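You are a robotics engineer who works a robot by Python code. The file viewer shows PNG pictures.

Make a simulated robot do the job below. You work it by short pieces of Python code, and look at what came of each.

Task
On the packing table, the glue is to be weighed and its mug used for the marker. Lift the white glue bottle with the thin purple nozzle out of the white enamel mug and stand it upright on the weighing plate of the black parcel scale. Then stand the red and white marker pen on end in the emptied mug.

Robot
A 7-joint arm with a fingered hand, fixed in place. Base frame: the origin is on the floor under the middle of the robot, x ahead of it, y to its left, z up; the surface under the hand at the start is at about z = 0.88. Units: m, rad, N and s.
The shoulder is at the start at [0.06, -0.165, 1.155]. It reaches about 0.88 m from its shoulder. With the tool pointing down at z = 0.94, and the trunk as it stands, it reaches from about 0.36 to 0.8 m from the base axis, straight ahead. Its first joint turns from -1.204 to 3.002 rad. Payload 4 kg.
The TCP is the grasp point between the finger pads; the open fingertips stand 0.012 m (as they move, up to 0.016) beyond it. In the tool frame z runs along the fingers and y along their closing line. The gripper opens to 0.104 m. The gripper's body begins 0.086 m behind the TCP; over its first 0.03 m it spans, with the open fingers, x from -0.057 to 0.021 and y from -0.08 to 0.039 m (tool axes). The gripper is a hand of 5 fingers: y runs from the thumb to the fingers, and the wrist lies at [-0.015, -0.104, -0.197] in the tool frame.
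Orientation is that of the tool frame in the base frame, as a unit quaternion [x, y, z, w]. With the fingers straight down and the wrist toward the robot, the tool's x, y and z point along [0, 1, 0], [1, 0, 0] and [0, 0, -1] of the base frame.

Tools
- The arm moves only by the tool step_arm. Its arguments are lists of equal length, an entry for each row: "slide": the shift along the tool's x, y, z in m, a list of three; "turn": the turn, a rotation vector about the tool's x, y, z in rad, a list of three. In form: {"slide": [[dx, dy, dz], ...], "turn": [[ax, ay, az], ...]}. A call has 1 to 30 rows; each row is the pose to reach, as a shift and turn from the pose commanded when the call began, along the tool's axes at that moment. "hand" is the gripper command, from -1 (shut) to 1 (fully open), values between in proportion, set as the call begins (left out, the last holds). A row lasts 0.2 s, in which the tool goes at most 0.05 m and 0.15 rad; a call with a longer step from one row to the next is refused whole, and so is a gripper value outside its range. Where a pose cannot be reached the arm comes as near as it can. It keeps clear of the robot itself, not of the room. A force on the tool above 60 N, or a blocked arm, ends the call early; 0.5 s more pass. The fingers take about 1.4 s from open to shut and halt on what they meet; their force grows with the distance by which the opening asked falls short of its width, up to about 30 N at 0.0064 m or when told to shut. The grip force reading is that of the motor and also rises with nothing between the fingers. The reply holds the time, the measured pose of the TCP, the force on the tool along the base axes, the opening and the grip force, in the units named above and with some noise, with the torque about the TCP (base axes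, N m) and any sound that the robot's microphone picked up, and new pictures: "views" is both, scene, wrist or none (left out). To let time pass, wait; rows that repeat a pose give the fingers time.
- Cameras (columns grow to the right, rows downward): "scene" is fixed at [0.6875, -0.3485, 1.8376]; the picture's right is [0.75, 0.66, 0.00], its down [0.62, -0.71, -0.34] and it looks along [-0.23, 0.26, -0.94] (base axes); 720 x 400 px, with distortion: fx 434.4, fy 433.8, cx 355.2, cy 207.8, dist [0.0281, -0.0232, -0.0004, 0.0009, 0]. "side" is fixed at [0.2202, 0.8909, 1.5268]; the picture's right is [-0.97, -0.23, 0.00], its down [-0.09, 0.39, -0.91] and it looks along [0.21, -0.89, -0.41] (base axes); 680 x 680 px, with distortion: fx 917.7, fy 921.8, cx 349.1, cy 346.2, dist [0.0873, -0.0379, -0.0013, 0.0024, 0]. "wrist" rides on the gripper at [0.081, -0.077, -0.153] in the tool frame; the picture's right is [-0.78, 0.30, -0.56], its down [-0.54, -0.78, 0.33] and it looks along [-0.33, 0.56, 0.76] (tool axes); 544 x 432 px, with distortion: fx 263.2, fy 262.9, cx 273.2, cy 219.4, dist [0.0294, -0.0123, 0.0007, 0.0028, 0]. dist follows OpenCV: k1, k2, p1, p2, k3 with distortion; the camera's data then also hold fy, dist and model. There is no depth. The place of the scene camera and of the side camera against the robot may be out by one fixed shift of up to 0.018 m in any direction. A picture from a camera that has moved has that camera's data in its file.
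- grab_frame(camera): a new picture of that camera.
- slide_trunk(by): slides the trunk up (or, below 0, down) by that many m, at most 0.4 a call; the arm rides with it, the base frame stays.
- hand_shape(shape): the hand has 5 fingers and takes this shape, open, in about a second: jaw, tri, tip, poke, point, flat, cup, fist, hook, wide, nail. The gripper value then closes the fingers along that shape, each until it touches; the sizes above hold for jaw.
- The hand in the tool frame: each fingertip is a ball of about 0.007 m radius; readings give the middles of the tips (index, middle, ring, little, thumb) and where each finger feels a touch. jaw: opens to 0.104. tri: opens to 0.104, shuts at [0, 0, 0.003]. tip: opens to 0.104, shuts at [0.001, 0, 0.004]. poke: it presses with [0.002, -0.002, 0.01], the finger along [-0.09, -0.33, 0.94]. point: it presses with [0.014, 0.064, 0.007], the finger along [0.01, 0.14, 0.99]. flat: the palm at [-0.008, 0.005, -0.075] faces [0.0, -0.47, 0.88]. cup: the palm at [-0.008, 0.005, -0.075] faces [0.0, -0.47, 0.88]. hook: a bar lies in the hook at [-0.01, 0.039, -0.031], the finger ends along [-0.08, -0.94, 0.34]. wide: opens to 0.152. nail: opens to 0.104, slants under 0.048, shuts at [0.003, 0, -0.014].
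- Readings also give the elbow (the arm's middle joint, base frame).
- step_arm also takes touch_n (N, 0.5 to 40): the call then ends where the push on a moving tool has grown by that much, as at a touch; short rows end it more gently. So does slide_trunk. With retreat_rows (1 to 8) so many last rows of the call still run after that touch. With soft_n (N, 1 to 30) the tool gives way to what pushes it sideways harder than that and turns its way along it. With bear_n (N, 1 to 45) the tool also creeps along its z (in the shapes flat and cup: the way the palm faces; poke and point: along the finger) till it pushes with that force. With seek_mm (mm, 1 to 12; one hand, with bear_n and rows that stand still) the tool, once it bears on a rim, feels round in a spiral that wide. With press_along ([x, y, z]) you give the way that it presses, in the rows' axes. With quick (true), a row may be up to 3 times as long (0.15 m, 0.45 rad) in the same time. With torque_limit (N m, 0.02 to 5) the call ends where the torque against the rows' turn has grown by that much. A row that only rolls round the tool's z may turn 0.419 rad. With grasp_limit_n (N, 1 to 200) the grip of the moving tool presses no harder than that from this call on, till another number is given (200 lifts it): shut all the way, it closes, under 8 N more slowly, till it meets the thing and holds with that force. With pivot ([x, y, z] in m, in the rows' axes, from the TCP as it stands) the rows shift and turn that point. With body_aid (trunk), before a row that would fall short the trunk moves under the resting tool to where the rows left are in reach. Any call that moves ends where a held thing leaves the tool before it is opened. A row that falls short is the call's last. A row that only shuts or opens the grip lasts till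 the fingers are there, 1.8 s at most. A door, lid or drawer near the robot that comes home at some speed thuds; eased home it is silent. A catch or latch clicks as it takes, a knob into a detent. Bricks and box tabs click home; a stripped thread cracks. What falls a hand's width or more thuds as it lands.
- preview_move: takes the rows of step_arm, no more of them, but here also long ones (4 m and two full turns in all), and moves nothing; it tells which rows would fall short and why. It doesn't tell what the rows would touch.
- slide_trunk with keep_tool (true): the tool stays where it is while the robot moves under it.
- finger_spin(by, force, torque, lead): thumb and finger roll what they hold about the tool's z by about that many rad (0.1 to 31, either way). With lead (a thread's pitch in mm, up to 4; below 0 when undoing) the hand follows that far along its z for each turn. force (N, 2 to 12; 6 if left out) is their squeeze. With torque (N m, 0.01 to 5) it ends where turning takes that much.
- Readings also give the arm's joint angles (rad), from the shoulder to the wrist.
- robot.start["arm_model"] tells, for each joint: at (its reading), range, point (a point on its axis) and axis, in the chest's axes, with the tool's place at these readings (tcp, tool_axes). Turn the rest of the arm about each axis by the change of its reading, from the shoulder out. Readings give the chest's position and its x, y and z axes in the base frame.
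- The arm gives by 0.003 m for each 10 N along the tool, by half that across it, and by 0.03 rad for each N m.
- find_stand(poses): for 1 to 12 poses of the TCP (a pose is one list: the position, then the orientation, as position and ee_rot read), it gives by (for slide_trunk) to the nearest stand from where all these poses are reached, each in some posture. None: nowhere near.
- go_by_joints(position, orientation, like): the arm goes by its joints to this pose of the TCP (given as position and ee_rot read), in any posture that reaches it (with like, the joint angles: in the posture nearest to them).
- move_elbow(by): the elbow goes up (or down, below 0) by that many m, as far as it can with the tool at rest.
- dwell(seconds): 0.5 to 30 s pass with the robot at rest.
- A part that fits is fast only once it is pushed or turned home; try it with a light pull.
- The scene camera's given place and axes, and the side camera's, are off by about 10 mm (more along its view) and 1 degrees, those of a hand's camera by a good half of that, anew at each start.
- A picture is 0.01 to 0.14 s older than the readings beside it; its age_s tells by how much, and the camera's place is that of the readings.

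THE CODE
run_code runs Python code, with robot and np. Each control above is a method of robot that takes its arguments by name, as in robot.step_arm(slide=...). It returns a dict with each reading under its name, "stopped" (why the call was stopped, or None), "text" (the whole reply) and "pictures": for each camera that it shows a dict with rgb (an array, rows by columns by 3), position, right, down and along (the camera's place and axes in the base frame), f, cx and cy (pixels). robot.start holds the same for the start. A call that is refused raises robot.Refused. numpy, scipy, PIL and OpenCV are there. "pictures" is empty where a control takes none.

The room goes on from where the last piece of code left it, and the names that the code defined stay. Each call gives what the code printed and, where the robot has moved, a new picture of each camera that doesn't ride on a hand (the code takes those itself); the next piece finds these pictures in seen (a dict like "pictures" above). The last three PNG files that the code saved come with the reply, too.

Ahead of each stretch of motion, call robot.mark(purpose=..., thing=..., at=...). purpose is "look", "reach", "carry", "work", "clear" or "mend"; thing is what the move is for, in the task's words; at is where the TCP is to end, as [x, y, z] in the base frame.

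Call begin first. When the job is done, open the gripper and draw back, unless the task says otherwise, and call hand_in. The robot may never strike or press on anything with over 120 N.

Request:
begin()

```text
The code runs in /workdir/runs/start0.
clock: 0.0
position: [0.51, 0.0938, 1.2262]
ee_rot: [0.708, 0.706, -0.001, -0.001]
force: [-0.4, -0.1, 0.2]
moment: [0.03, 0.01, -0.01]
grip_width: 0.1037
grip_force: 0.1
shape: jaw
fingertips: [[0.0062, 0.058, 0.0029], [-0.0109, 0.0591, 0.0038], [-0.0284, 0.0591, 0.0004], [-0.0433, 0.0573, -0.0193], [-0.0001, -0.0596, 0.0021]]
joint angles: [2.075, 0.216, -1.361, 1.548, -1.716, 1.745, -1.836]
elbow: [0.3514, -0.2213, 1.3238]
trunk travel left (down, up): [-0.65, 0.26]
chest position: [0.0028, -0.0013, 1.1543]
chest axes: [[1.0, 0.0, -0.0027], [0.0, 1.0, 0.0011], [0.0027, -0.0011, 1.0]]
at 0 s; pictures: scene, side
```

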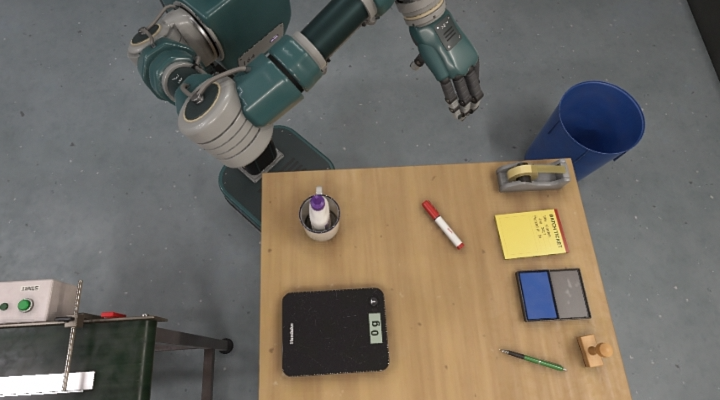

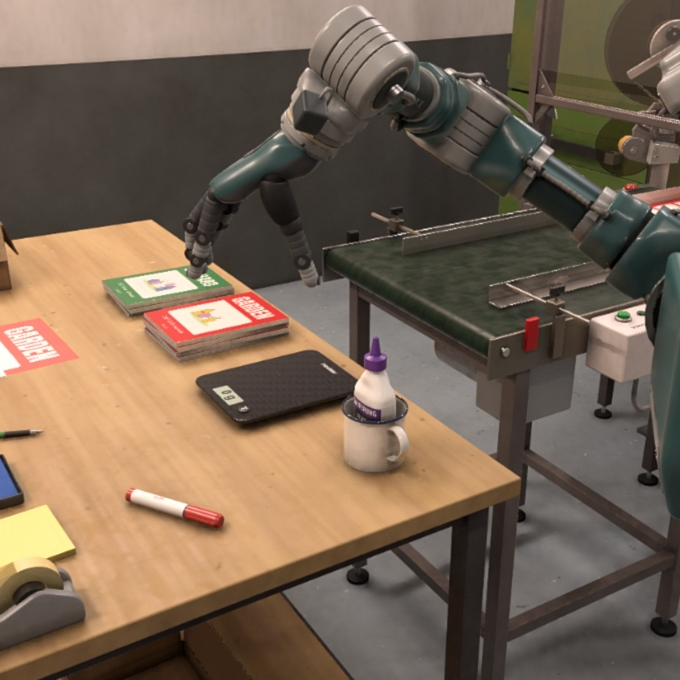

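```python
import numpy as np, cv2
from PIL import Image
s=robot.start
for k,v in s.items():
    if k not in('pictures',): print(k, v if k!='text' else '')
for c,p in s['pictures'].items():
    print(c,{k:(v if k!='rgb' else v.shape) for k,v in p.items()})
r=robot.grab_frame(camera='wrist')
print(r['text'])
for c,p in r['pictures'].items():
    print(c,{k:(v if k!='rgb' else v.shape) for k,v in p.items()})
Image.fromarray(r['pictures']['wrist']['rgb']).resize((1088,864),Image.LANCZOS).save('w0.png')
W0=r['pictures']['wrist']
```

```text
stopped None
text 
clock 0.0
position [0.51, 0.0938, 1.2262]
ee_rot [0.708, 0.706, -0.001, -0.001]
force [-0.4, -0.1, 0.2]
moment [0.03, 0.01, -0.01]
grip_width 0.1037
grip_force 0.1
shape jaw
fingertips [[0.0062, 0.058, 0.0029], [-0.0109, 0.0591, 0.0038], [-0.0284, 0.0591, 0.0004], [-0.0433, 0.0573, -0.0193], [-0.0001, -0.0596, 0.0021]]
joint angles [2.075, 0.216, -1.361, 1.548, -1.716, 1.745, -1.836]
elbow [0.3514, -0.2213, 1.3238]
trunk travel left (down, up) [-0.65, 0.26]
chest position [0.0028, -0.0013, 1.1543]
chest axes [[1.0, 0.0, -0.0027], [0.0, 1.0, 0.0011], [0.0027, -0.0011, 1.0]]
arm_model {'at': [2.07485, 0.21694, -1.36153, 1.54793, -1.71653, 1.74446, -1.83696], 'range': [[-1.15192, 2.96706], [-0.40143, 2.56563], [-2.56563, 2.56563], [0.03491, 2.51327], [-2.86234, 2.86234], [-2.00713, 2.00713], [-3.00197, 3.00197]], 'point': [[0.0569, -0.0938, 0.0002], [0.0569, -0.1638, 0.0002], [0.144, -0.1857, 0.0486], [0.3488, -0.2177, 0.1671], [0.3764, -0.1251, 0.2066], [0.3987, 0.0817, 0.2704], [0.432, 0.0817, 0.2266]], 'axis': [[0.0, -1.0, 0.0011], [0.4854, -0.0009, -0.8743], [0.8538, -0.2148, 0.4742], [-0.5139, -0.202, 0.8337], [0.1027, 0.9504, 0.2936], [-0.768, 0.2634, -0.5838], [0.6048, -0.0012, -0.7963]], 'slides': [False, False, False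, False, False, False, False], 'tcp': [0.5039, 0.0965, 0.0736], 'tool_axes': [[0.001, 1.0, -0.0007], [1.0, -0.001, 0.0038], [0.0038, -0.0007, -1.0]]}
scene {'position': array([ 0.6875, -0.3485,  1.8376]), 'right': array([0.7505, 0.6609, 0.    ]), 'down': array([ 0.6209, -0.7051, -0.3424]), 'along': array([-0.2263,  0.2569, -0.9396]), 'f': 434.4, 'cx': 355.2, 'cy': 207.8, 'fy': 433.8, 'dist': array([ 0.0281, -0.0232, -0.0004,  0.0009,  0.    ]), 'model': 'radial', 'age_s': 0.027, 'rgb': (400, 720, 3)}
wrist {'position': array([0.4339, 0.1754, 1.3783]), 'right': array([ 0.2969, -0.7779,  0.5538]), 'down': array([-0.7781, -0.5333, -0.3319]), 'along': array([ 0.5535, -0.3324, -0.7636]), 'f': 263.2, 'cx': 273.2, 'cy': 219.4, 'fy': 262.9, 'dist': array([ 0.0294, -0.0123,  0.0007,  0.0028,  0.    ]), 'model': 'radial', 'age_s': 0.042, 'rgb': (432, 544, 3)}
side {'position': array([0.2202, 0.8909, 1.5268]), 'right': array([-0.9727, -0.2322,  0.    ]), 'down': array([-0.0942,  0.3945, -0.9141]), 'along': array([ 0.2122, -0.8891, -0.4056]), 'f': 917.7, 'cx': 349.1, 'cy': 346.2, 'fy': 921.8, 'dist': array([ 0.0873, -0.0379, -0.0013,  0.0024,  0.    ]), 'model': 'radial', 'age_s': 0.015, 'rgb': (680, 680, 3)}
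taken
wrist {'position': array([0.4339, 0.1754, 1.3783]), 'right': array([ 0.2969, -0.7779,  0.5538]), 'down': array([-0.7781, -0.5333, -0.3319]), 'along': array([ 0.5535, -0.3324, -0.7636]), 'f': 263.2, 'cx': 273.2, 'cy': 219.4, 'fy': 262.9, 'dist': array([ 0.0294, -0.0123,  0.0007,  0.0028,  0.    ]), 'model': 'radial', 'age_s': 0.042, 'rgb': (432, 544, 3)}
at 0 s; pictures: w0.png
```

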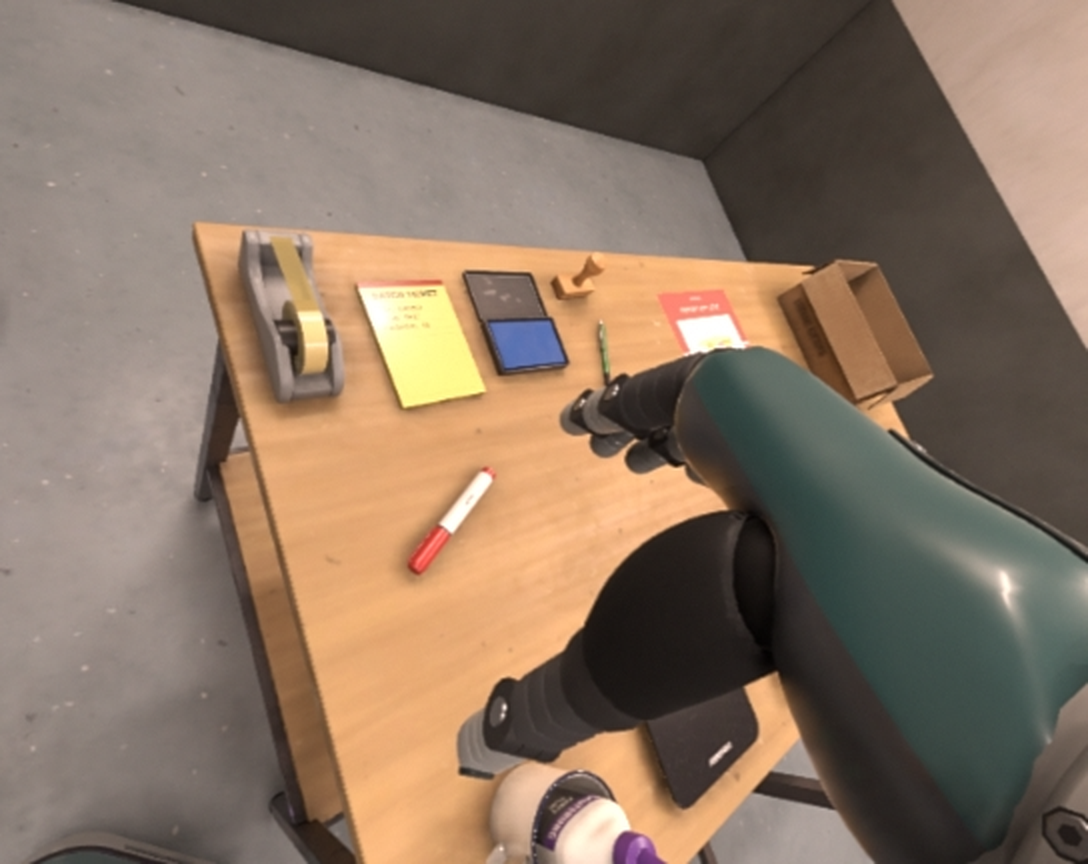

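```python
def avg(cam,n=6):
    ps=[robot.grab_frame(camera=cam)['pictures'][cam] for _ in range(n)]
    p=dict(ps[0]); p['rgb']=np.mean([q['rgb'].astype(float) for q in ps],0).round().astype(np.uint8); return p
SC=avg('scene'); SD=avg('side'); W0=avg('wrist')
def crop(p,x0,y0,x1,y1,k,name,grid=10,pts=None):
    im=p['rgb'][y0:y1,x0:x1]
    im=cv2.resize(im,None,fx=k,fy=k,interpolation=cv2.INTER_CUBIC).copy()
    if grid:
        for x in range((x0//grid+1)*grid,x1,grid):
            X=int((x-x0+0.5)*k); cv2.line(im,(X,0),(X,8),(255,255,0),1); 
            cv2.putText(im,str(x),(X-12,20),cv2.FONT_HERSHEY_SIMPLEX,0.35,(0,255,255),1)
        for y in range((y0//grid+1)*grid,y1,grid):
            Y=int((y-y0+0.5)*k); cv2.line(im,(0,Y),(8,Y),(255,255,0),1); 
            cv2.putText(im,str(y),(10,Y+4),cv2.FONT_HERSHEY_SIMPLEX,0.35,(0,255,255),1)
    if pts is not None:
        for u,v in pts:
            cv2.circle(im,(int((u-x0+0.5)*k),int((v-y0+0.5)*k)),2,(0,255,0),-1)
    Image.fromarray(im).save(name)
crop(SC,280,170,360,250,10,'a.png')
crop(SD,320,325,430,485,6,'b.png')
crop(SC,260,160,490,390,4,'c.png',20)
```

```text
at 0 s; pictures: a.png, b.png, c.png
```

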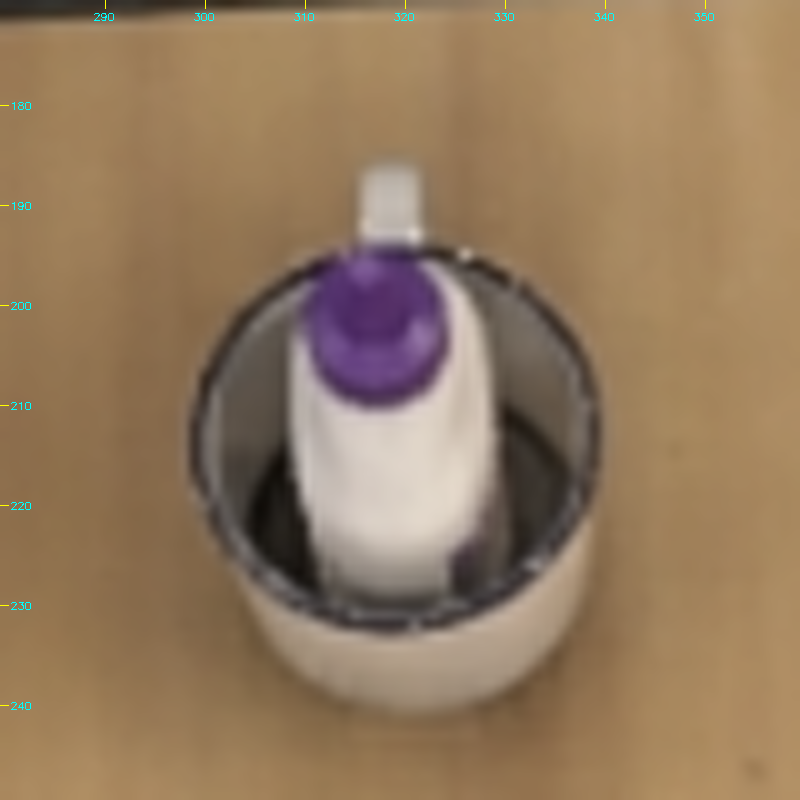

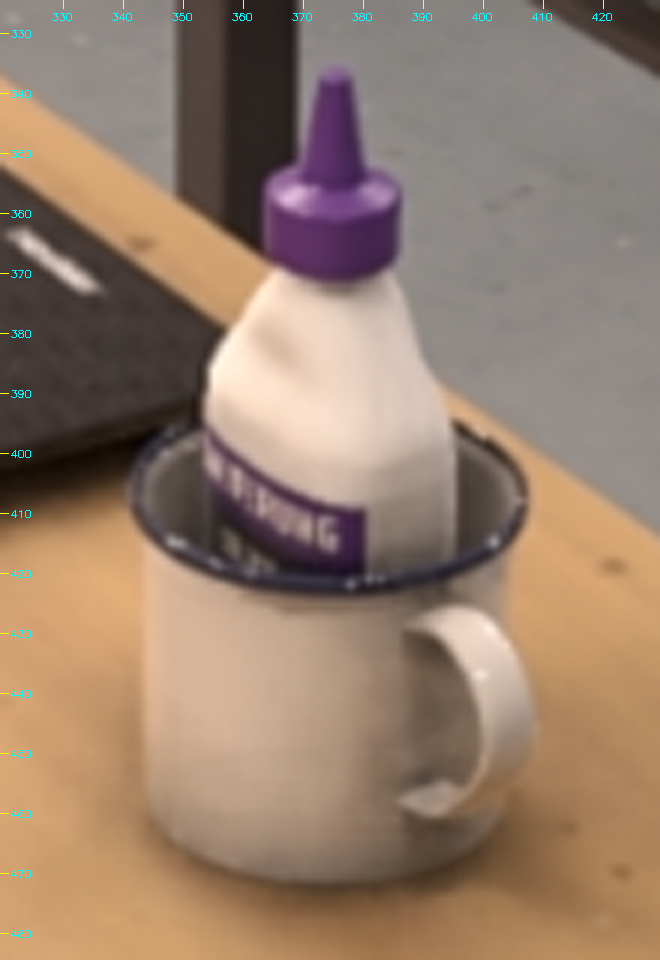

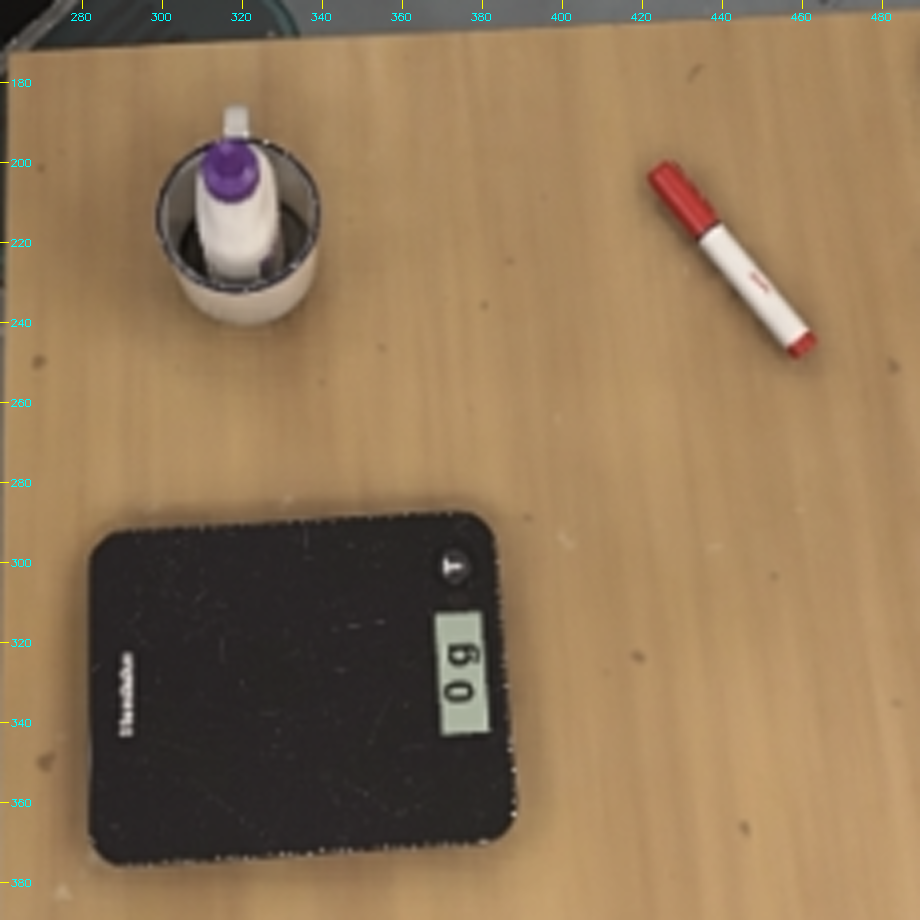

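```python
crop(SD,110,470,240,545,8,'a.png')
crop(SD,180,335,380,440,5,'b.png')
crop(W0,190,220,260,300,10,'c.png')
```

```text
at 0 s; pictures: a.png, b.png, c.png
```

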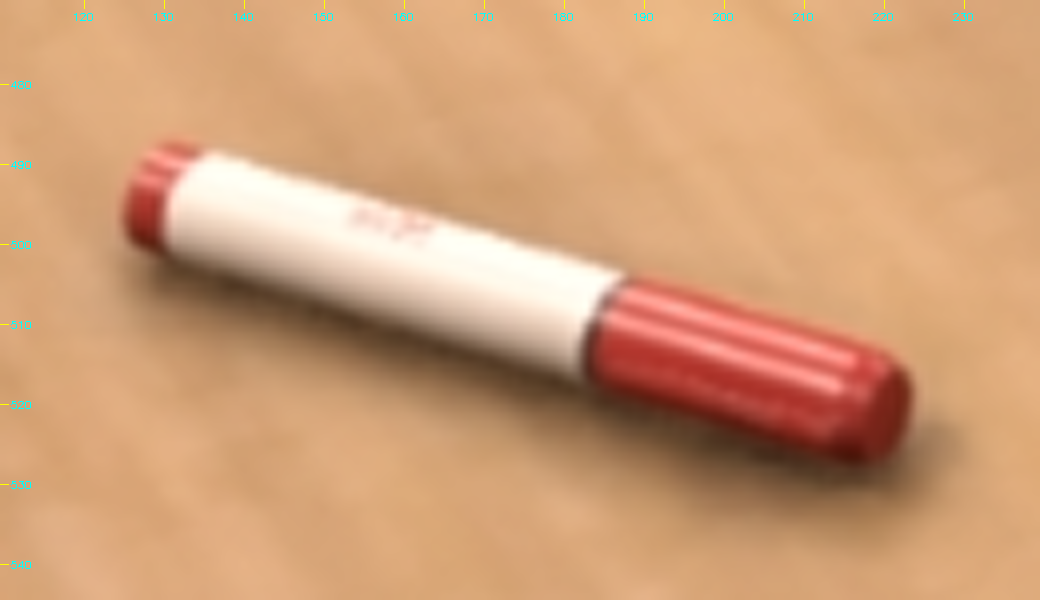

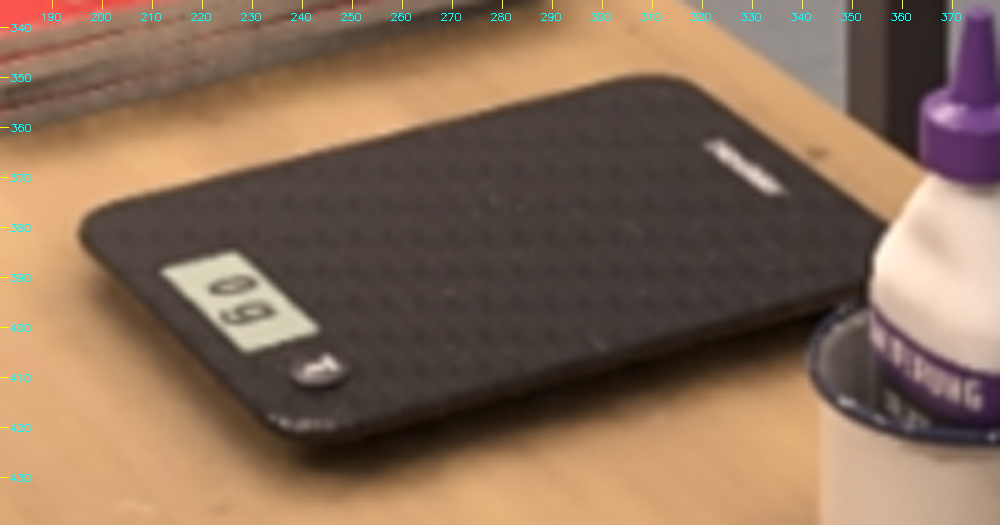

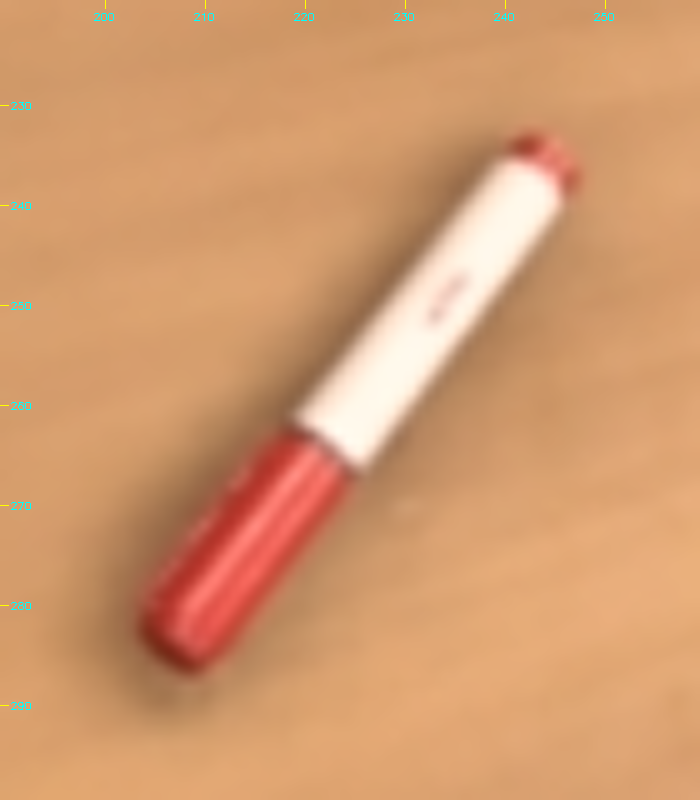

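```python
crop(SD,165,170,345,300,5,'a.png')
crop(SC,395,30,495,130,8,'b.png')
crop(W0,215,325,395,432,6,'c.png')
```

```text
at 0 s; pictures: a.png, b.png, c.png
```

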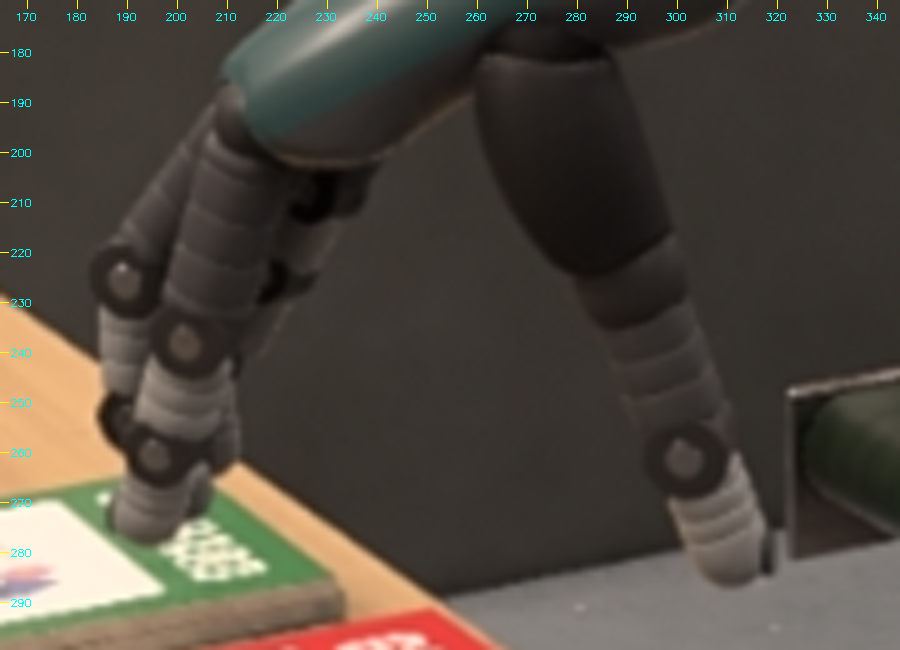

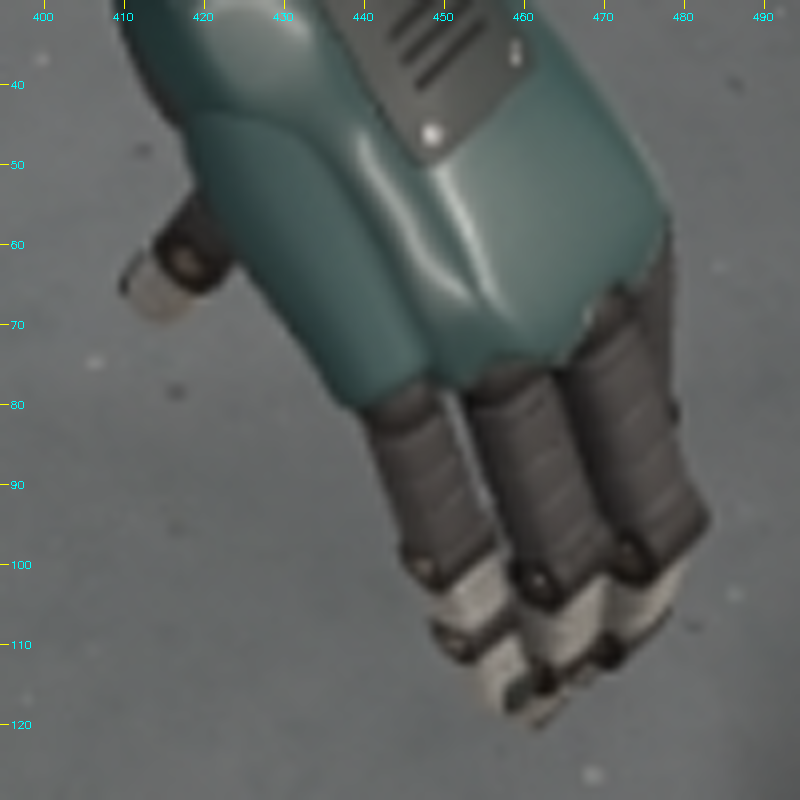

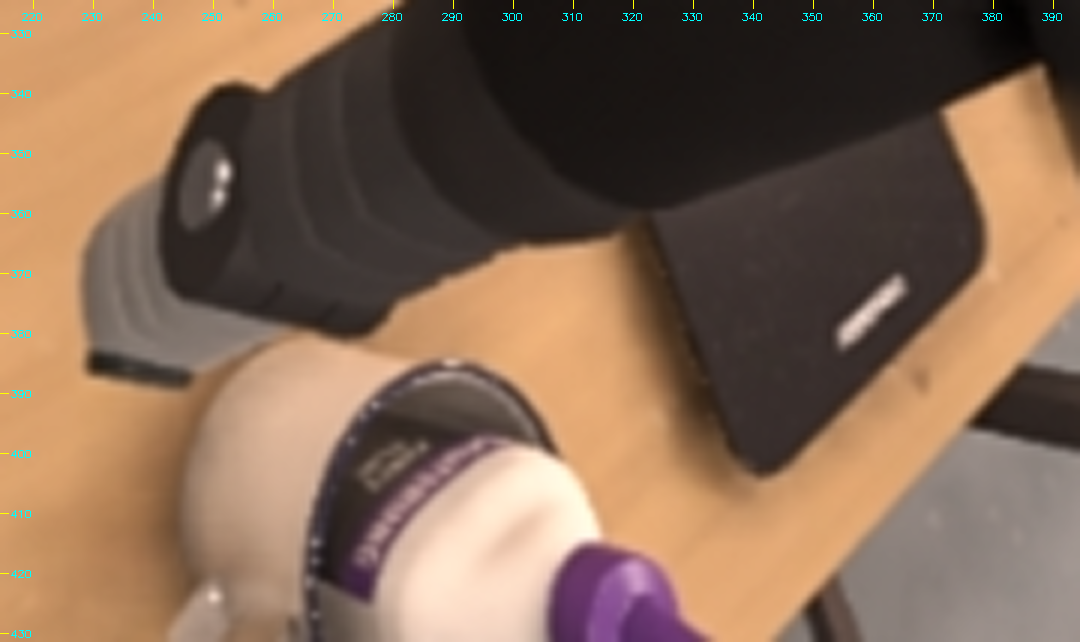

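```python
crop(SC,480,145,640,385,4,'a.png')
crop(SD,0,410,120,660,4,'b.png')
crop(W0,85,100,325,215,5,'c.png')
```

```text
at 0 s; pictures: a.png, b.png, c.png
```

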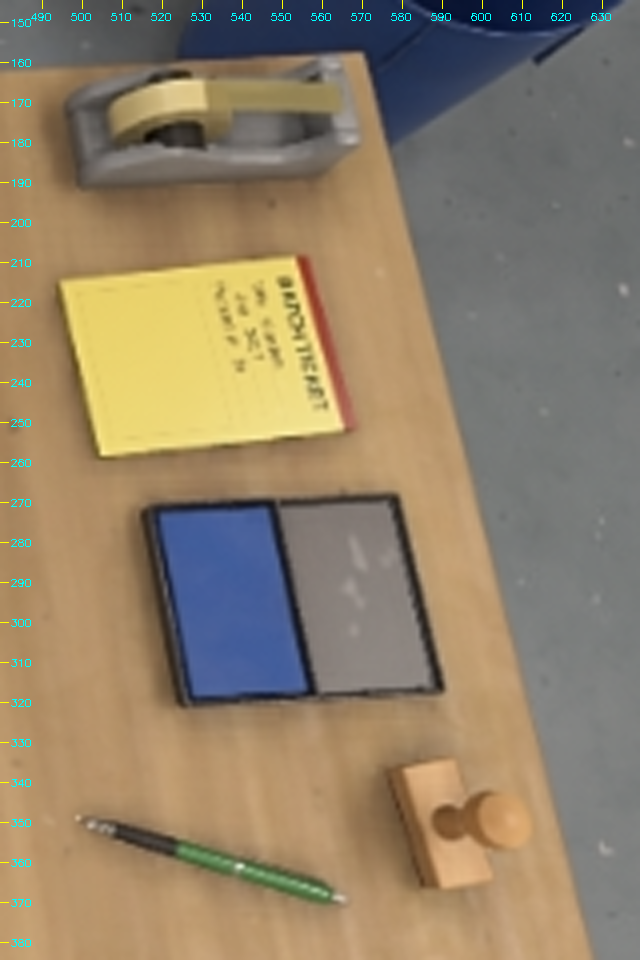

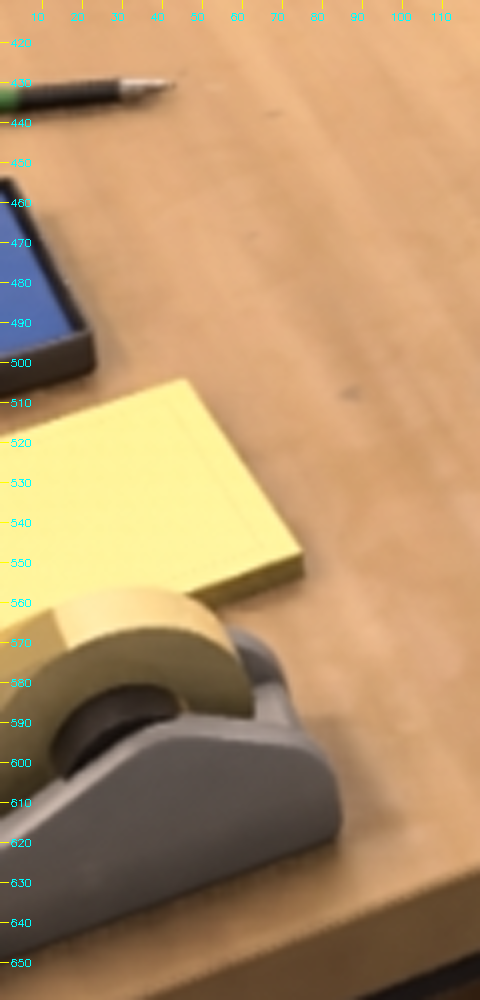

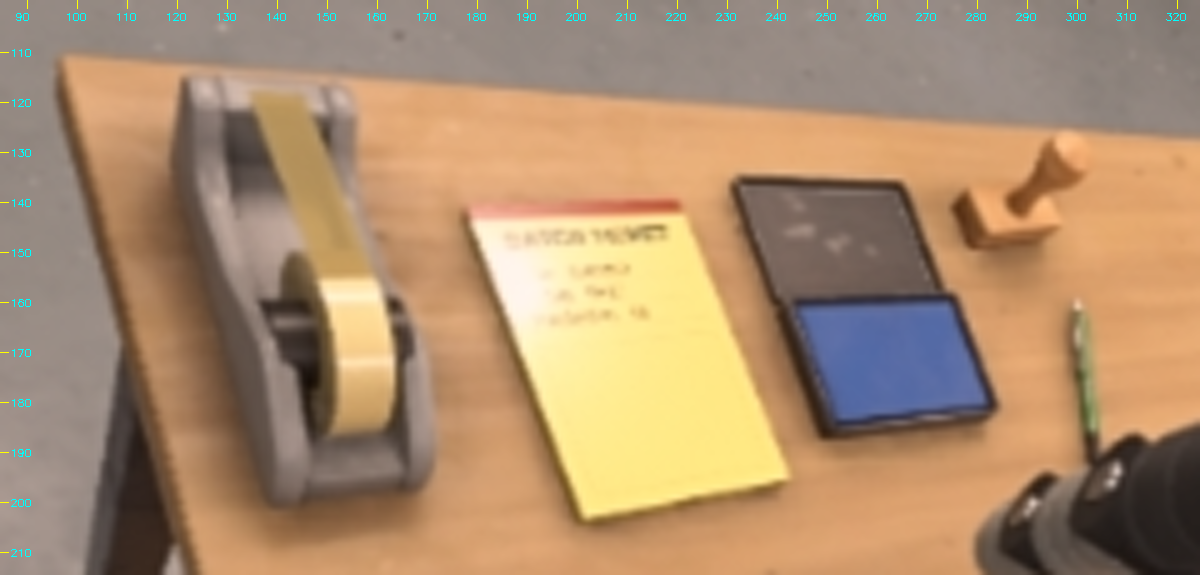

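```python
from scipy.spatial.transform import Rotation as Rot
from scipy.optimize import least_squares
def Rcam(p): 
    M=np.array([p['right'],p['down'],p['along']]).T
    U,_,Vt=np.linalg.svd(M); return U@Vt
def proj(p,X,d=None):
    R=Rcam(p); c=np.array(p['position'],float)
    if d is not None:
        c=c+R@d[:3]; R=R@Rot.from_rotvec(d[3:]).as_matrix()
    q=(np.atleast_2d(X)-c)@R
    x=q[:,0]/q[:,2]; y=q[:,1]/q[:,2]; k1,k2,p1,p2,k3=p['dist']; r2=x*x+y*y
    g=1+k1*r2+k2*r2*r2+k3*r2**3
    xd=x*g+2*p1*x*y+p2*(r2+2*x*x); yd=y*g+p1*(r2+2*y*y)+2*p2*x*y
    return np.c_[p['f']*xd+p['cx'],p['fy']*yd+p['cy']]
def ray(p,uv,d=None):
    R=Rcam(p); c=np.array(p['position'],float)
    if d is not None:
        c=c+R@d[:3]; R=R@Rot.from_rotvec(d[3:]).as_matrix()
    K=np.array([[p['f'],0,p['cx']],[0,p['fy'],p['cy']],[0,0,1]])
    n=cv2.undistortPoints(np.array([[uv]],float),K,np.array(p['dist'],float))[0,0]
    v=R@np.array([n[0],n[1],1]); return c,v/np.linalg.norm(v)
def onz(p,uv,z,d=None):
    c,v=ray(p,uv,d); return c+v*(z-c[2])/v[2]
def tri(rays):
    A=np.zeros((3,3));b=np.zeros(3)
    for c,v in rays:
        M=np.eye(3)-np.outer(v,v);A+=M;b+=M@c
    return np.linalg.solve(A,b)
cams={'sc':SC,'sd':SD,'w0':W0}
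obs={
'mcap':{'sc':(425,201.7),'sd':(219.5,521.5),'w0':(206,284)},
'mtail':{'sc':(461.3,247),'sd':(128,493.5),'w0':(244.6,235)},
'mjun':{'sc':(437,217.5),'sd':(187.5,511),'w0':(222.3,264.5)},
'logo':{'sc':(291.3,333),'sd':(328.5,368),'w0':(359.8,376.5)},
'd1':{'sc':(368,312.5),'sd':(243.7,400.3)},
'd2':{'sc':(380,312.3),'sd':(228.7,405)},
'd3':{'sc':(382,342.5),'sd':(211.8,388.7)},
'd4':{'sc':(370,343.2),'sd':(226.5,384.7)},
'T':{'sc':(373.3,301),'sd':(243.3,408)},
'tc':{'sc':(261.7,173),'sd':(520,478.5)},
'tc2':{'sc':(570.5,157.5),'w0':(97.3,111)},
'knot':{'sc':(270.7,350),'sd':(343,365),'w0':(368,387)},
'noz':{'sc':(316,196),'sd':(375.5,336.8)},
'y1':{'sc':(494.7,214.7),'sd':(75,547.3),'w0':(201.5,203.3)},
'y2':{'sc':(505,258.5),'sd':(46,504.2),'w0':(242.7,195.3)},
'y3':{'sc':(568,251.7),'w0':(220.5,139.3)},
'y4':{'sc':(556.3,208.3),'w0':(178.3,140.8)},
'pent':{'sc':(498.5,349),'sd':(43.5,430.7)},
'pene':{'sc':(566.5,369.3),'w0':(300.2,159.3)},
'ink1':{'sc':(519,271.7),'sd':(19,491),'w0':(252,183.7)},
'knob':{'sc':(604.2,349.5),'w0':(297.8,130.5)},
}
Rt=Rot.from_quat(s['ee_rot']).as_matrix(); P0=np.array(s['position'])
ft=np.array(s['fingertips'])@Rt.T+P0
print(ft)
for n,c in cams.items(): print(n,proj(c,ft).round(1).tolist())
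for n,o in obs.items():
    X=tri([ray(cams[c],uv) for c,uv in o.items()])
    print(n,X.round(4),{c:(proj(cams[c],X)[0]-uv).round(1).tolist() for c,uv in o.items()})
```

```text
[[0.56800887 0.09983591 1.22313591]
 [0.56905794 0.08273287 1.22223287]
 [0.56901806 0.06523293 1.22563293]
 [0.56723165 0.050338   1.245338  ]
 [0.45039425 0.09386861 1.22426861]]
sc [[480.5, 98.8], [474.7, 106.2], [468.9, 112.0], [465.4, 110.6], [422.4, 61.8]]
sd [[191.2, 277.1], [196.9, 272.2], [203.2, 263.4], [209.1, 240.4], [308.6, 283.8]]
w0 [[288.5, 204.2], [303.4, 214.8], [321.0, 224.4], [350.3, 228.0], [244.1, 360.3]]
mcap [0.5767 0.0368 0.8901] {'sc': [3.8, -0.8], 'sd': [4.6, 3.6], 'w0': [3.6, 1.5]}
mtail [0.7079 0.0061 0.8903] {'sc': [5.2, -0.5], 'sd': [5.2, 3.4], 'w0': [2.7, 2.1]}
mjun [0.6231 0.0245 0.8905] {'sc': [4.4, -0.5], 'sd': [4.0, 2.9], 'w0': [2.7, 2.4]}
logo [ 0.5518 -0.3835  0.9009] {'sc': [3.6, 0.7], 'sd': [3.8, 2.3], 'w0': [2.7, 0.9]}
d1 [ 0.6446 -0.2487  0.9048] {'sc': [3.3, 1.3], 'sd': [5.0, -0.4]}
d2 [ 0.6625 -0.2318  0.9033] {'sc': [3.0, 1.1], 'sd': [4.6, -0.2]}
d3 [ 0.7051 -0.2752  0.9036] {'sc': [3.3, 1.2], 'sd': [4.8, -0.1]}
d4 [ 0.6877 -0.2925  0.9042] {'sc': [3.4, 1.3], 'sd': [4.9, -0.2]}
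T [ 0.6369 -0.2237  0.9058] {'sc': [3.0, 1.1], 'sd': [4.7, -0.3]}
tc [ 0.2367 -0.1678  0.8822] {'sc': [2.5, 1.5], 'sd': [5.0, -1.8]}
tc2 [0.7679 0.3704 0.8754] {'sc': [3.6, -1.8], 'w0': [2.0, 4.9]}
knot [ 0.5418 -0.4366  0.8829] {'sc': [4.1, 0.9], 'sd': [3.3, 2.3], 'w0': [2.9, 1.8]}
noz [ 0.4333 -0.167   1.0626] {'sc': [2.2, 1.1], 'sd': [3.6, -0.9]}
y1 [0.7178 0.1198 0.8897] {'sc': [4.8, -1.2], 'sd': [5.3, 3.7], 'w0': [3.1, 2.1]}
y2 [0.7951 0.0495 0.8896] {'sc': [5.1, -0.9], 'sd': [4.8, 3.7], 'w0': [2.5, 2.0]}
y3 [0.8913 0.1588 0.8834] {'sc': [4.9, -1.4], 'w0': [0.9, 4.5]}
y4 [0.8144 0.2293 0.8834] {'sc': [4.1, -1.4], 'w0': [1.1, 4.4]}
pent [ 0.8955 -0.1225  0.8885] {'sc': [4.6, 1.2], 'sd': [6.7, 0.9]}
pene [ 1.0223 -0.0579  0.8815] {'sc': [5.2, -0.6], 'w0': [0.4, 3.4]}
ink1 [0.834  0.0428 0.8975] {'sc': [5.5, -1.1], 'sd': [5.0, 4.4], 'w0': [2.8, 2.0]}
knob [1.0376 0.0057 0.9398] {'sc': [5.7, -1.1], 'w0': [0.4, 3.9]}
at 0 s; pictures: none, as the robot has not moved
```

```python
known={'thumb':(ft[4],{'sc':(414.8,65),'sd':(308.5,279.5)},1.5),'index':(ft[0],{'sd':(194,271.5),'w0':(290,208)},2.0)}
def bundle(cams,obs,known,extra=None,verbose=True):
    names=list(obs)
    X0=np.array([tri([ray(cams[c],uv) for c,uv in obs[n].items()]) for n in names])
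    def dof(x,c): return x[0:6] if c=='sc' else x[6:12] if c=='sd' else x[12:18]
    def res(x):
        r=[]
        X=dict(zip(names,x[18:].reshape(-1,3)))
        for n in names:
            for c,uv in obs[n].items(): r+=list((proj(cams[c],X[n],dof(x,c))[0]-uv)/0.6)
        for n,(P,o,sg) in known.items():
            for c,uv in o.items(): r+=list((proj(cams[c],P,dof(x,c))[0]-uv)/sg)
        sp=np.array([.008,.008,.012,.011,.011,.011])
        r+=list(x[0:6]/sp)+list(x[6:12]/sp)+list(x[12:18]/(sp*0.55))
        for a,b in [('tc','tc2'),('tc','knot'),('y1','y2'),('y1','y3'),('y1','y4'),('d1','d2'),('d1','d3'),('d1','d4'),('d1','logo'),('mcap','mtail')]:
            r.append((X[a][2]-X[b][2])/0.001)
        if extra: r+=extra(X)
        return np.array(r)
    o=least_squares(res,np.r_[np.zeros(18),X0.ravel()],loss='soft_l1',f_scale=2)
    x=o.x; X=dict(zip(names,x[18:].reshape(-1,3)))
    D={c:dof(x,c) for c in cams}
    cov=np.linalg.inv(o.jac.T@o.jac); sd=np.sqrt(np.diag(cov))
    if verbose:
        print('cost',o.cost); print(x[:18].reshape(3,6).round(4))
        for i,n in enumerate(names): print(n,X[n].round(4),sd[18+3*i:21+3*i].round(4),{c:(proj(cams[c],X[n],D[c])[0]-uv).round(1).tolist() for c,uv in obs[n].items()})
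        for n,(P,ob,sg) in known.items(): print(n,{c:(proj(cams[c],P,D[c])[0]-uv).round(1).tolist() for c,uv in ob.items()})
    return D,X
D,X=bundle(cams,obs,known)
```

```text
cost 10.010635294638035
[[ 0.0057 -0.0071 -0.0043 -0.0045  0.01   -0.0067]
 [-0.0006 -0.0023 -0.0098 -0.0081  0.0008 -0.0068]
 [-0.0005 -0.003   0.0031 -0.002  -0.0003 -0.0009]]
mcap [0.5798 0.0443 0.8876] [0.0021 0.0024 0.0041] {'sc': [-0.5, -0.2], 'sd': [-0.1, 0.3], 'w0': [0.4, -0.3]}
mtail [0.7121 0.0141 0.8873] [0.003  0.0027 0.0041] {'sc': [0.6, 0.1], 'sd': [0.3, -0.1], 'w0': [-0.1, -0.0]}
mjun [0.6263 0.032  0.8874] [0.0024 0.0025 0.0041] {'sc': [-0.2, 0.1], 'sd': [-0.5, -0.2], 'w0': [-0.4, 0.7]}
logo [ 0.5553 -0.3768  0.8966] [0.0028 0.0056 0.0043] {'sc': [-0.3, -0.1], 'sd': [0.2, 0.0], 'w0': [-0.0, -0.6]}
d1 [ 0.6491 -0.2386  0.8965] [0.0028 0.0044 0.0042] {'sc': [0.1, 0.3], 'sd': [0.2, 0.4]}
d2 [ 0.6667 -0.221   0.8963] [0.0029 0.0043 0.0042] {'sc': [-0.3, -0.2], 'sd': [-0.2, -0.1]}
d3 [ 0.71   -0.2648  0.8961] [0.0033 0.0047 0.0043] {'sc': [-0.1, -0.2], 'sd': [-0.1, -0.2]}
d4 [ 0.6926 -0.2824  0.8963] [0.0032 0.0048 0.0043] {'sc': [0.1, -0.0], 'sd': [0.1, -0.1]}
T [ 0.641  -0.2129  0.8987] [0.0027 0.0042 0.0042] {'sc': [-0.2, -0.1], 'sd': [-0.1, 0.0]}
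tc [ 0.2382 -0.1568  0.8775] [0.0032 0.0041 0.0044] {'sc': [0.3, -0.0], 'sd': [0.1, -0.2]}
tc2 [0.7747 0.3775 0.8776] [0.0041 0.0038 0.0044] {'sc': [-0.3, 0.3], 'w0': [-0.1, -0.2]}
knot [ 0.5453 -0.4305  0.8778] [0.0029 0.0062 0.0045] {'sc': [0.1, 0.1], 'sd': [-0.1, 0.3], 'w0': [0.1, 0.3]}
noz [ 0.4351 -0.1559  1.0584] [0.0019 0.0035 0.0026] {'sc': [-0.0, -0.0], 'sd': [-0.0, 0.0]}
y1 [0.7222 0.1277 0.8865] [0.0031 0.0024 0.0041] {'sc': [-0.1, -0.0], 'sd': [0.1, 0.1], 'w0': [0.1, -0.2]}
y2 [0.7997 0.0575 0.8862] [0.0037 0.0027 0.0042] {'sc': [-0.2, -0.1], 'sd': [-0.0, -0.1], 'w0': [-0.1, -0.2]}
y3 [0.8976 0.166  0.8865] [0.0047 0.0029 0.0042] {'sc': [0.4, -0.1], 'w0': [0.0, 0.5]}
y4 [0.8206 0.2363 0.8866] [0.0041 0.0029 0.0042] {'sc': [0.0, 0.1], 'w0': [-0.1, 0.1]}
pent [ 0.9022 -0.1105  0.8818] [0.0047 0.0038 0.0045] {'sc': [0.1, 0.0], 'sd': [0.1, 0.0]}
pene [ 1.0294 -0.0504  0.8841] [0.0059 0.0038 0.005 ] {'sc': [0.1, -0.0], 'w0': [0.0, 0.1]}
ink1 [0.8391 0.0505 0.8943] [0.004  0.0028 0.0042] {'sc': [-0.0, -0.2], 'sd': [0.1, 0.2], 'w0': [0.5, -0.2]}
knob [1.0446 0.0132 0.9424] [0.0059 0.0034 0.0044] {'sc': [0.2, -0.1], 'w0': [0.0, 0.3]}
thumb {'sc': [0.5, 0.3], 'sd': [0.8, -0.4]}
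index {'sd': [-0.9, 0.2], 'w0': [-0.6, -0.9]}
at 0 s; pictures: none, as the robot has not moved
```

```python
def circ(c,r,n=200):
    t=np.linspace(0,2*np.pi,n,endpoint=False); return np.c_[c[0]+r*np.cos(t),c[1]+r*np.sin(t),np.full(n,c[2])]
rim={'sc':[(299.2,213),(303,202),(326,195),(338.8,211),(335,224),(319,232.2),(305,226),(334,200.5)],
     'sd':[(341.8,406),(349,415),(362,420.7),(378,421.8),(392,419.7),(402,414.7),(406.8,407),(400,397.7),(349,396.5)],
     'w0':[(290,385.2),(278,392),(270,404),(266.5,420),(300,390),(306.5,399)]}
def fitc(rim,x0):
    def res(x):
        r=[]
        for c,pts in rim.items():
            q=proj(cams[c],circ(x[:3],x[3],1500),D[c])
            for p in pts: r.append(np.min(np.linalg.norm(q-p,axis=1)))
        return r
    o=least_squares(res,x0,diff_step=1e-3,x_scale=0.01); return o.x,np.round(o.fun,1)
mug,rr=fitc(rim,[0.43,-0.16,0.96,0.04]); print(mug,rr)
# cap
capc=tri([ray(SC,(317.2,201.8),D['sc']),ray(SD,(375.2,356.5),D['sd'])]); print('captop',capc)
dist=np.linalg.norm(capc-SD['position']); print('cap dia',22.6/917.7*dist,'mm/px',dist/917.7)
def onaxis(v,xy):
    zs=np.linspace(0.86,1.1,2401); q=proj(SD,np.c_[np.full_like(zs,xy[0]),np.full_like(zs,xy[1]),zs],D['sd']); i=np.argmin(abs(q[:,1]-v)); return zs[i],q[i,0].round(1)
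for n,v in [('tip',336),('nozbase',354),('captop',357),('capbot',367),('shoulder',393),('mugbottom',457)]: print(n,onaxis(v,capc[:2]))
sc_c=[onz(SC,uv,0.8965,D['sc']) for uv in [(282,292.7),(382.5,287),(389.5,369.5),(282,376.3)]]
print(np.round(sc_c,4),np.mean(sc_c,0))
for uv in [(310,200),(308.5,212),(312,226),(325,225),(329,214),(326,198),(318.5,186)]: print(uv,onz(SC,uv,0.975,D['sc']).round(4))
```

```text
[ 0.43445621 -0.1560033   0.95831136  0.04274335] [0.1 0.3 0.3 0.1 0.1 0.5 0.3 0.2 0.5 0.5 0.2 0.2 0.2 0.5 0.1 0.  0.3 0.3
 0.4 0.3 0.7 0.6 0.3]
captop [ 0.43569828 -0.15685802  1.03002623]
cap dia 0.029045207292098422 mm/px 0.0012851861633671865
tip (np.float64(1.0591000000000002), np.float64(375.1))
nozbase (np.float64(1.0337), np.float64(374.8))
captop (np.float64(1.0295), np.float64(374.7))
capbot (np.float64(1.0152), np.float64(374.5))
shoulder (np.float64(0.9773000000000001), np.float64(374.0))
mugbottom (np.float64(0.8798), np.float64(372.8))
[[ 0.4822 -0.33    0.8965]
 [ 0.6366 -0.1764  0.8965]
 [ 0.7556 -0.2949  0.8965]
 [ 0.6008 -0.4492  0.8965]] [ 0.61880644 -0.31262226  0.8965    ]
(310, 200) [ 0.405  -0.1515  0.975 ]
(308.5, 212) [ 0.4214 -0.1733  0.975 ]
(312, 226) [ 0.4483 -0.191   0.975 ]
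(325, 225) [ 0.467  -0.1713  0.975 ]
(329, 214) [ 0.4567 -0.1478  0.975 ]
(326, 198) [ 0.4274 -0.1254  0.975 ]
(318.5, 186) [ 0.3964 -0.1158  0.975 ]
at 0 s; pictures: none, as the robot has not moved
```

```python
from scipy.spatial.transform import Slerp
am=s['arm_model']; 
def fk(q,chest=np.array(s['chest position'])):
    T=np.eye(4); pts=[]
    for i in range(7):
        a=np.array(am['axis'][i]);a=a/np.linalg.norm(a);p=np.array(am['point'][i])
        pts.append((T@np.r_[p,1])[:3]+chest)
        R=Rot.from_rotvec(a*(q[i]-am['at'][i])).as_matrix()
        M=np.eye(4);M[:3,:3]=R;M[:3,3]=p-R@p;T=T@M
    return (T@np.r_[am['tcp'],1])[:3]+chest, T[:3,:3]@np.array(am['tool_axes']).T, np.array(pts)
rng=np.array(am['range'])
def ik(P,R,q0,dz=0,w=0.003):
    ch=np.array(s['chest position'])+[0,0,dz]
    def res(q):
        p,r,_=fk(q,ch); return np.r_[(p-P)*3,Rot.from_matrix(r@R.T).as_rotvec(),w*(q-q0)]
    o=least_squares(res,np.clip(q0,rng[:,0]+.03,rng[:,1]-.03),bounds=(rng[:,0]+.02,rng[:,1]-.02))
    return o.x,np.linalg.norm(o.fun[:6]),fk(o.x,ch)[2]
UP=np.array([0,0,1.])
def Rdown(yaw):  # tool y at this heading, fingers down
    y=np.array([np.cos(yaw),np.sin(yaw),0]); z=-UP; return np.c_[np.cross(y,z),y,z]
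def Rtilt(yaw,t): # turned about tool y; t>0: index side up
    return Rdown(yaw)@Rot.from_rotvec([0,t,0]).as_matrix()
q0=np.array(s['joint angles'])
print(Rtilt(0,0.5).round(2))
d=np.radians
plan=[('glue',[0.4355,-0.1565,1.026],Rdown(d(45))),('gluehi',[0.4355,-0.1565,1.13],Rdown(d(45))),('scale',[0.61,-0.32,1.04],Rdown(d(45))),
('marker',[0.60,0.04,0.89],Rtilt(d(77),d(-40)))]
q=q0
for n,P,R in plan:
    q,e,pts=ik(np.array(P),R,q); print(n,q.round(2),round(e,4),'elbow',pts[3].round(2),'wrist',pts[5].round(2))
qm=q
for yaw in (-20,0,20,40,60,77):
    q,e,pts=ik(np.array([0.4345,-0.156,1.0]),Rtilt(d(yaw),d(50)),qm); print(yaw,q.round(2),round(e,4),'elbow',pts[3].round(2),'wrist',pts[5].round(2))
```

```text
[[ 0.    1.    0.  ]
 [ 0.88  0.    0.48]
 [ 0.48  0.   -0.88]]
glue [ 1.69  1.29 -1.46  2.22 -1.52  1.09 -2.96] 0.0 elbow [ 0.17 -0.49  1.17] wrist [ 0.37 -0.24  1.22]
gluehi [ 1.88  1.2  -1.34  2.09 -1.31  1.31 -2.96] 0.0 elbow [ 0.19 -0.48  1.2 ] wrist [ 0.37 -0.24  1.33]
scale [ 2.22  1.11 -2.23  1.81 -1.57  0.78 -2.98] 0.3887 elbow [ 0.2  -0.46  1.25] wrist [ 0.47 -0.3   1.21]
marker [ 1.63  0.52 -1.96  1.82 -2.56  0.64 -2.81] 0.0 elbow [ 0.36 -0.32  1.17] wrist [ 0.46 -0.04  1.05]
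-20 [ 1.75  1.61 -1.92  2.49 -2.41  0.61 -1.19] 0.0 elbow [ 0.07 -0.51  1.15] wrist [ 0.28 -0.27  1.12]
0 [ 1.73  1.59 -1.87  2.28 -1.47  0.44 -2.27] 0.0 elbow [ 0.07 -0.51  1.15] wrist [ 0.33 -0.32  1.12]
20 [ 1.06  1.46 -1.16  2.05 -0.89  0.72 -2.98] 0.0003 elbow [ 0.11 -0.5   1.13] wrist [ 0.39 -0.34  1.12]
40 [ 0.5   0.9  -0.2   1.81 -1.2   1.49 -2.98] 0.0001 elbow [ 0.18 -0.43  0.98] wrist [ 0.46 -0.35  1.12]
60 [ 0.65  0.55 -0.07  1.67 -1.31  1.99 -2.98] 0.0838 elbow [ 0.25 -0.34  0.94] wrist [ 0.51 -0.32  1.13]
77 [ 0.77  0.6  -0.29  1.67 -1.13  1.99 -2.98] 0.2285 elbow [ 0.27 -0.35  0.96] wrist [ 0.52 -0.27  1.15]
at 0 s; pictures: none, as the robot has not moved
```

```python
for yaw in (-45,-20,0,15):
    q=q0
    for n,P in [('hi',[0.4355,-0.1565,1.13]),('glue',[0.4355,-0.1565,1.026]),('scale',[0.61,-0.32,1.04])]:
        q,e,pts=ik(np.array(P),Rdown(d(yaw)),q); print(yaw,n,q.round(2),round(e,4),'elbow',pts[3].round(2),'wrist',pts[5].round(2))
for t in (0,-20,-30,-45):
    q,e,pts=ik(np.array([0.60,0.04,0.89]),Rtilt(d(77),d(t)),q0); print('marker',t,q.round(2),round(e,4),'elbow',pts[3].round(2),'wrist',pts[5].round(2))
    for yaw in (-20,0,20):
        q2,e,pts=ik(np.array([0.4345,-0.156,1.0]),Rtilt(d(yaw),d(90+t)),q); print('   mug',yaw,q2.round(2),round(e,4),'elbow',pts[3].round(2),'wrist',pts[5].round(2))
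```

```text
-45 hi [ 2.13  0.82 -1.6   2.16 -1.62  1.99 -1.15] 0.0 elbow [ 0.27 -0.4   1.29] wrist [ 0.35 -0.09  1.33]
-45 glue [ 1.95  0.85 -1.74  2.3  -1.83  1.87 -1.  ] 0.0 elbow [ 0.28 -0.41  1.24] wrist [ 0.35 -0.09  1.22]
-45 scale [ 1.92  0.96 -1.82  1.63 -2.01  1.51 -1.7 ] 0.0 elbow [ 0.26 -0.43  1.22] wrist [ 0.53 -0.26  1.24]
-20 hi [ 1.99  0.97 -1.41  2.24 -1.72  1.84 -1.61] 0.0 elbow [ 0.25 -0.43  1.24] wrist [ 0.33 -0.13  1.33]
-20 glue [ 1.79  1.02 -1.55  2.38 -1.98  1.71 -1.49] 0.0 elbow [ 0.25 -0.44  1.2 ] wrist [ 0.33 -0.13  1.22]
-20 scale [ 1.75  1.09 -1.57  1.67 -1.99  1.34 -2.18] 0.0 elbow [ 0.23 -0.46  1.19] wrist [ 0.51 -0.3   1.24]
0 hi [ 1.94  1.08 -1.35  2.25 -1.68  1.63 -1.99] 0.0 elbow [ 0.22 -0.46  1.22] wrist [ 0.33 -0.17  1.33]
0 glue [ 1.74  1.15 -1.49  2.39 -1.96  1.47 -1.89] 0.0 elbow [ 0.21 -0.47  1.18] wrist [ 0.33 -0.17  1.22]
0 scale [ 1.68  1.14 -1.47  1.62 -1.82  1.19 -2.62] 0.0 elbow [ 0.22 -0.47  1.17] wrist [ 0.51 -0.33  1.24]
15 hi [ 1.9   1.14 -1.31  2.22 -1.6   1.49 -2.3 ] 0.0 elbow [ 0.21 -0.47  1.21] wrist [ 0.34 -0.2   1.33]
15 glue [ 1.7   1.23 -1.45  2.36 -1.87  1.3  -2.22] 0.0 elbow [ 0.19 -0.48  1.17] wrist [ 0.34 -0.2   1.22]
15 scale [ 1.78  1.15 -1.61  1.55 -1.58  1.08 -2.98] 0.0015 elbow [ 0.21 -0.47  1.19] wrist [ 0.51 -0.36  1.24]
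marker 0 [ 1.94  0.34 -2.36  1.71 -1.57  0.21 -2.98] 0.2672 elbow [ 0.37 -0.26  1.26] wrist [ 0.5  -0.05  1.07]
   mug -20 [ 1.81  1.58 -2.49  2.31 -1.51 -0.55 -2.06] 0.0 elbow [ 0.07 -0.51  1.14] wrist [ 0.27 -0.31  0.98]
   mug 0 [ 1.94  1.49 -2.55  2.07 -2.36 -0.6  -1.15] 0.0001 elbow [ 0.1  -0.5   1.15] wrist [ 0.33 -0.35  0.98]
   mug 20 [ 0.05  0.93 -0.08  1.81 -0.7   1.04 -2.98] 0.0001 elbow [ 0.09 -0.44  0.95] wrist [ 0.4  -0.38  0.99]
marker -20 [ 2.05  0.21 -2.55  1.66 -1.66  0.05 -2.98] 0.0304 elbow [ 0.36 -0.23  1.3 ] wrist [ 0.51 -0.05  1.08]
   mug -20 [ 0.62  1.67 -1.09  2.42 -0.59 -0.28 -2.98] 0.0006 elbow [ 0.06 -0.51  1.17] wrist [ 0.27 -0.3   1.05]
   mug 0 [ 2.11  1.53 -2.55  2.16 -2.84 -0.25 -0.81] 0.0665 elbow [ 0.09 -0.5   1.15] wrist [ 0.34 -0.34  1.03]
   mug 20 [ 2.04  1.26 -2.55  1.87 -2.84 -0.72 -0.79] 0.0933 elbow [ 0.17 -0.48  1.19] wrist [ 0.42 -0.36  1.03]
marker -30 [ 1.72  0.49 -2.03  1.73 -2.17  0.51 -2.98] 0.0 elbow [ 0.37 -0.31  1.19] wrist [ 0.49 -0.04  1.07]
   mug -20 [ 2.14  1.7  -2.4   2.46 -2.56  0.42 -1.09] 0.0001 elbow [ 0.04 -0.5   1.13] wrist [ 0.28 -0.29  1.09]
   mug 0 [ 1.79  1.61 -2.03  2.23 -1.02  0.31 -2.68] 0.0 elbow [ 0.07 -0.51  1.15] wrist [ 0.33 -0.33  1.09]
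   mug 20 [ 0.31  1.32 -0.37  1.98 -0.87  0.84 -2.98] 0.0002 elbow [ 0.11 -0.49  1.07] wrist [ 0.4  -0.36  1.09]
marker -45 [ 1.66  0.5  -2.04  1.85 -2.75  0.67 -2.65] 0.0 elbow [ 0.37 -0.31  1.17] wrist [ 0.45 -0.03  1.04]
   mug -20 [ 1.75  1.57 -1.87  2.49 -2.33  0.72 -1.26] 0.0063 elbow [ 0.08 -0.51  1.15] wrist [ 0.29 -0.26  1.13]
   mug 0 [ 1.8   1.57 -1.9   2.3  -1.6   0.53 -2.15] 0.0 elbow [ 0.08 -0.51  1.15] wrist [ 0.33 -0.31  1.13]
   mug 20 [ 1.68  1.46 -1.77  2.08 -0.95  0.68 -2.94] 0.0 elbow [ 0.12 -0.5   1.16] wrist [ 0.39 -0.33  1.13]
at 0 s; pictures: none, as the robot has not moved
```

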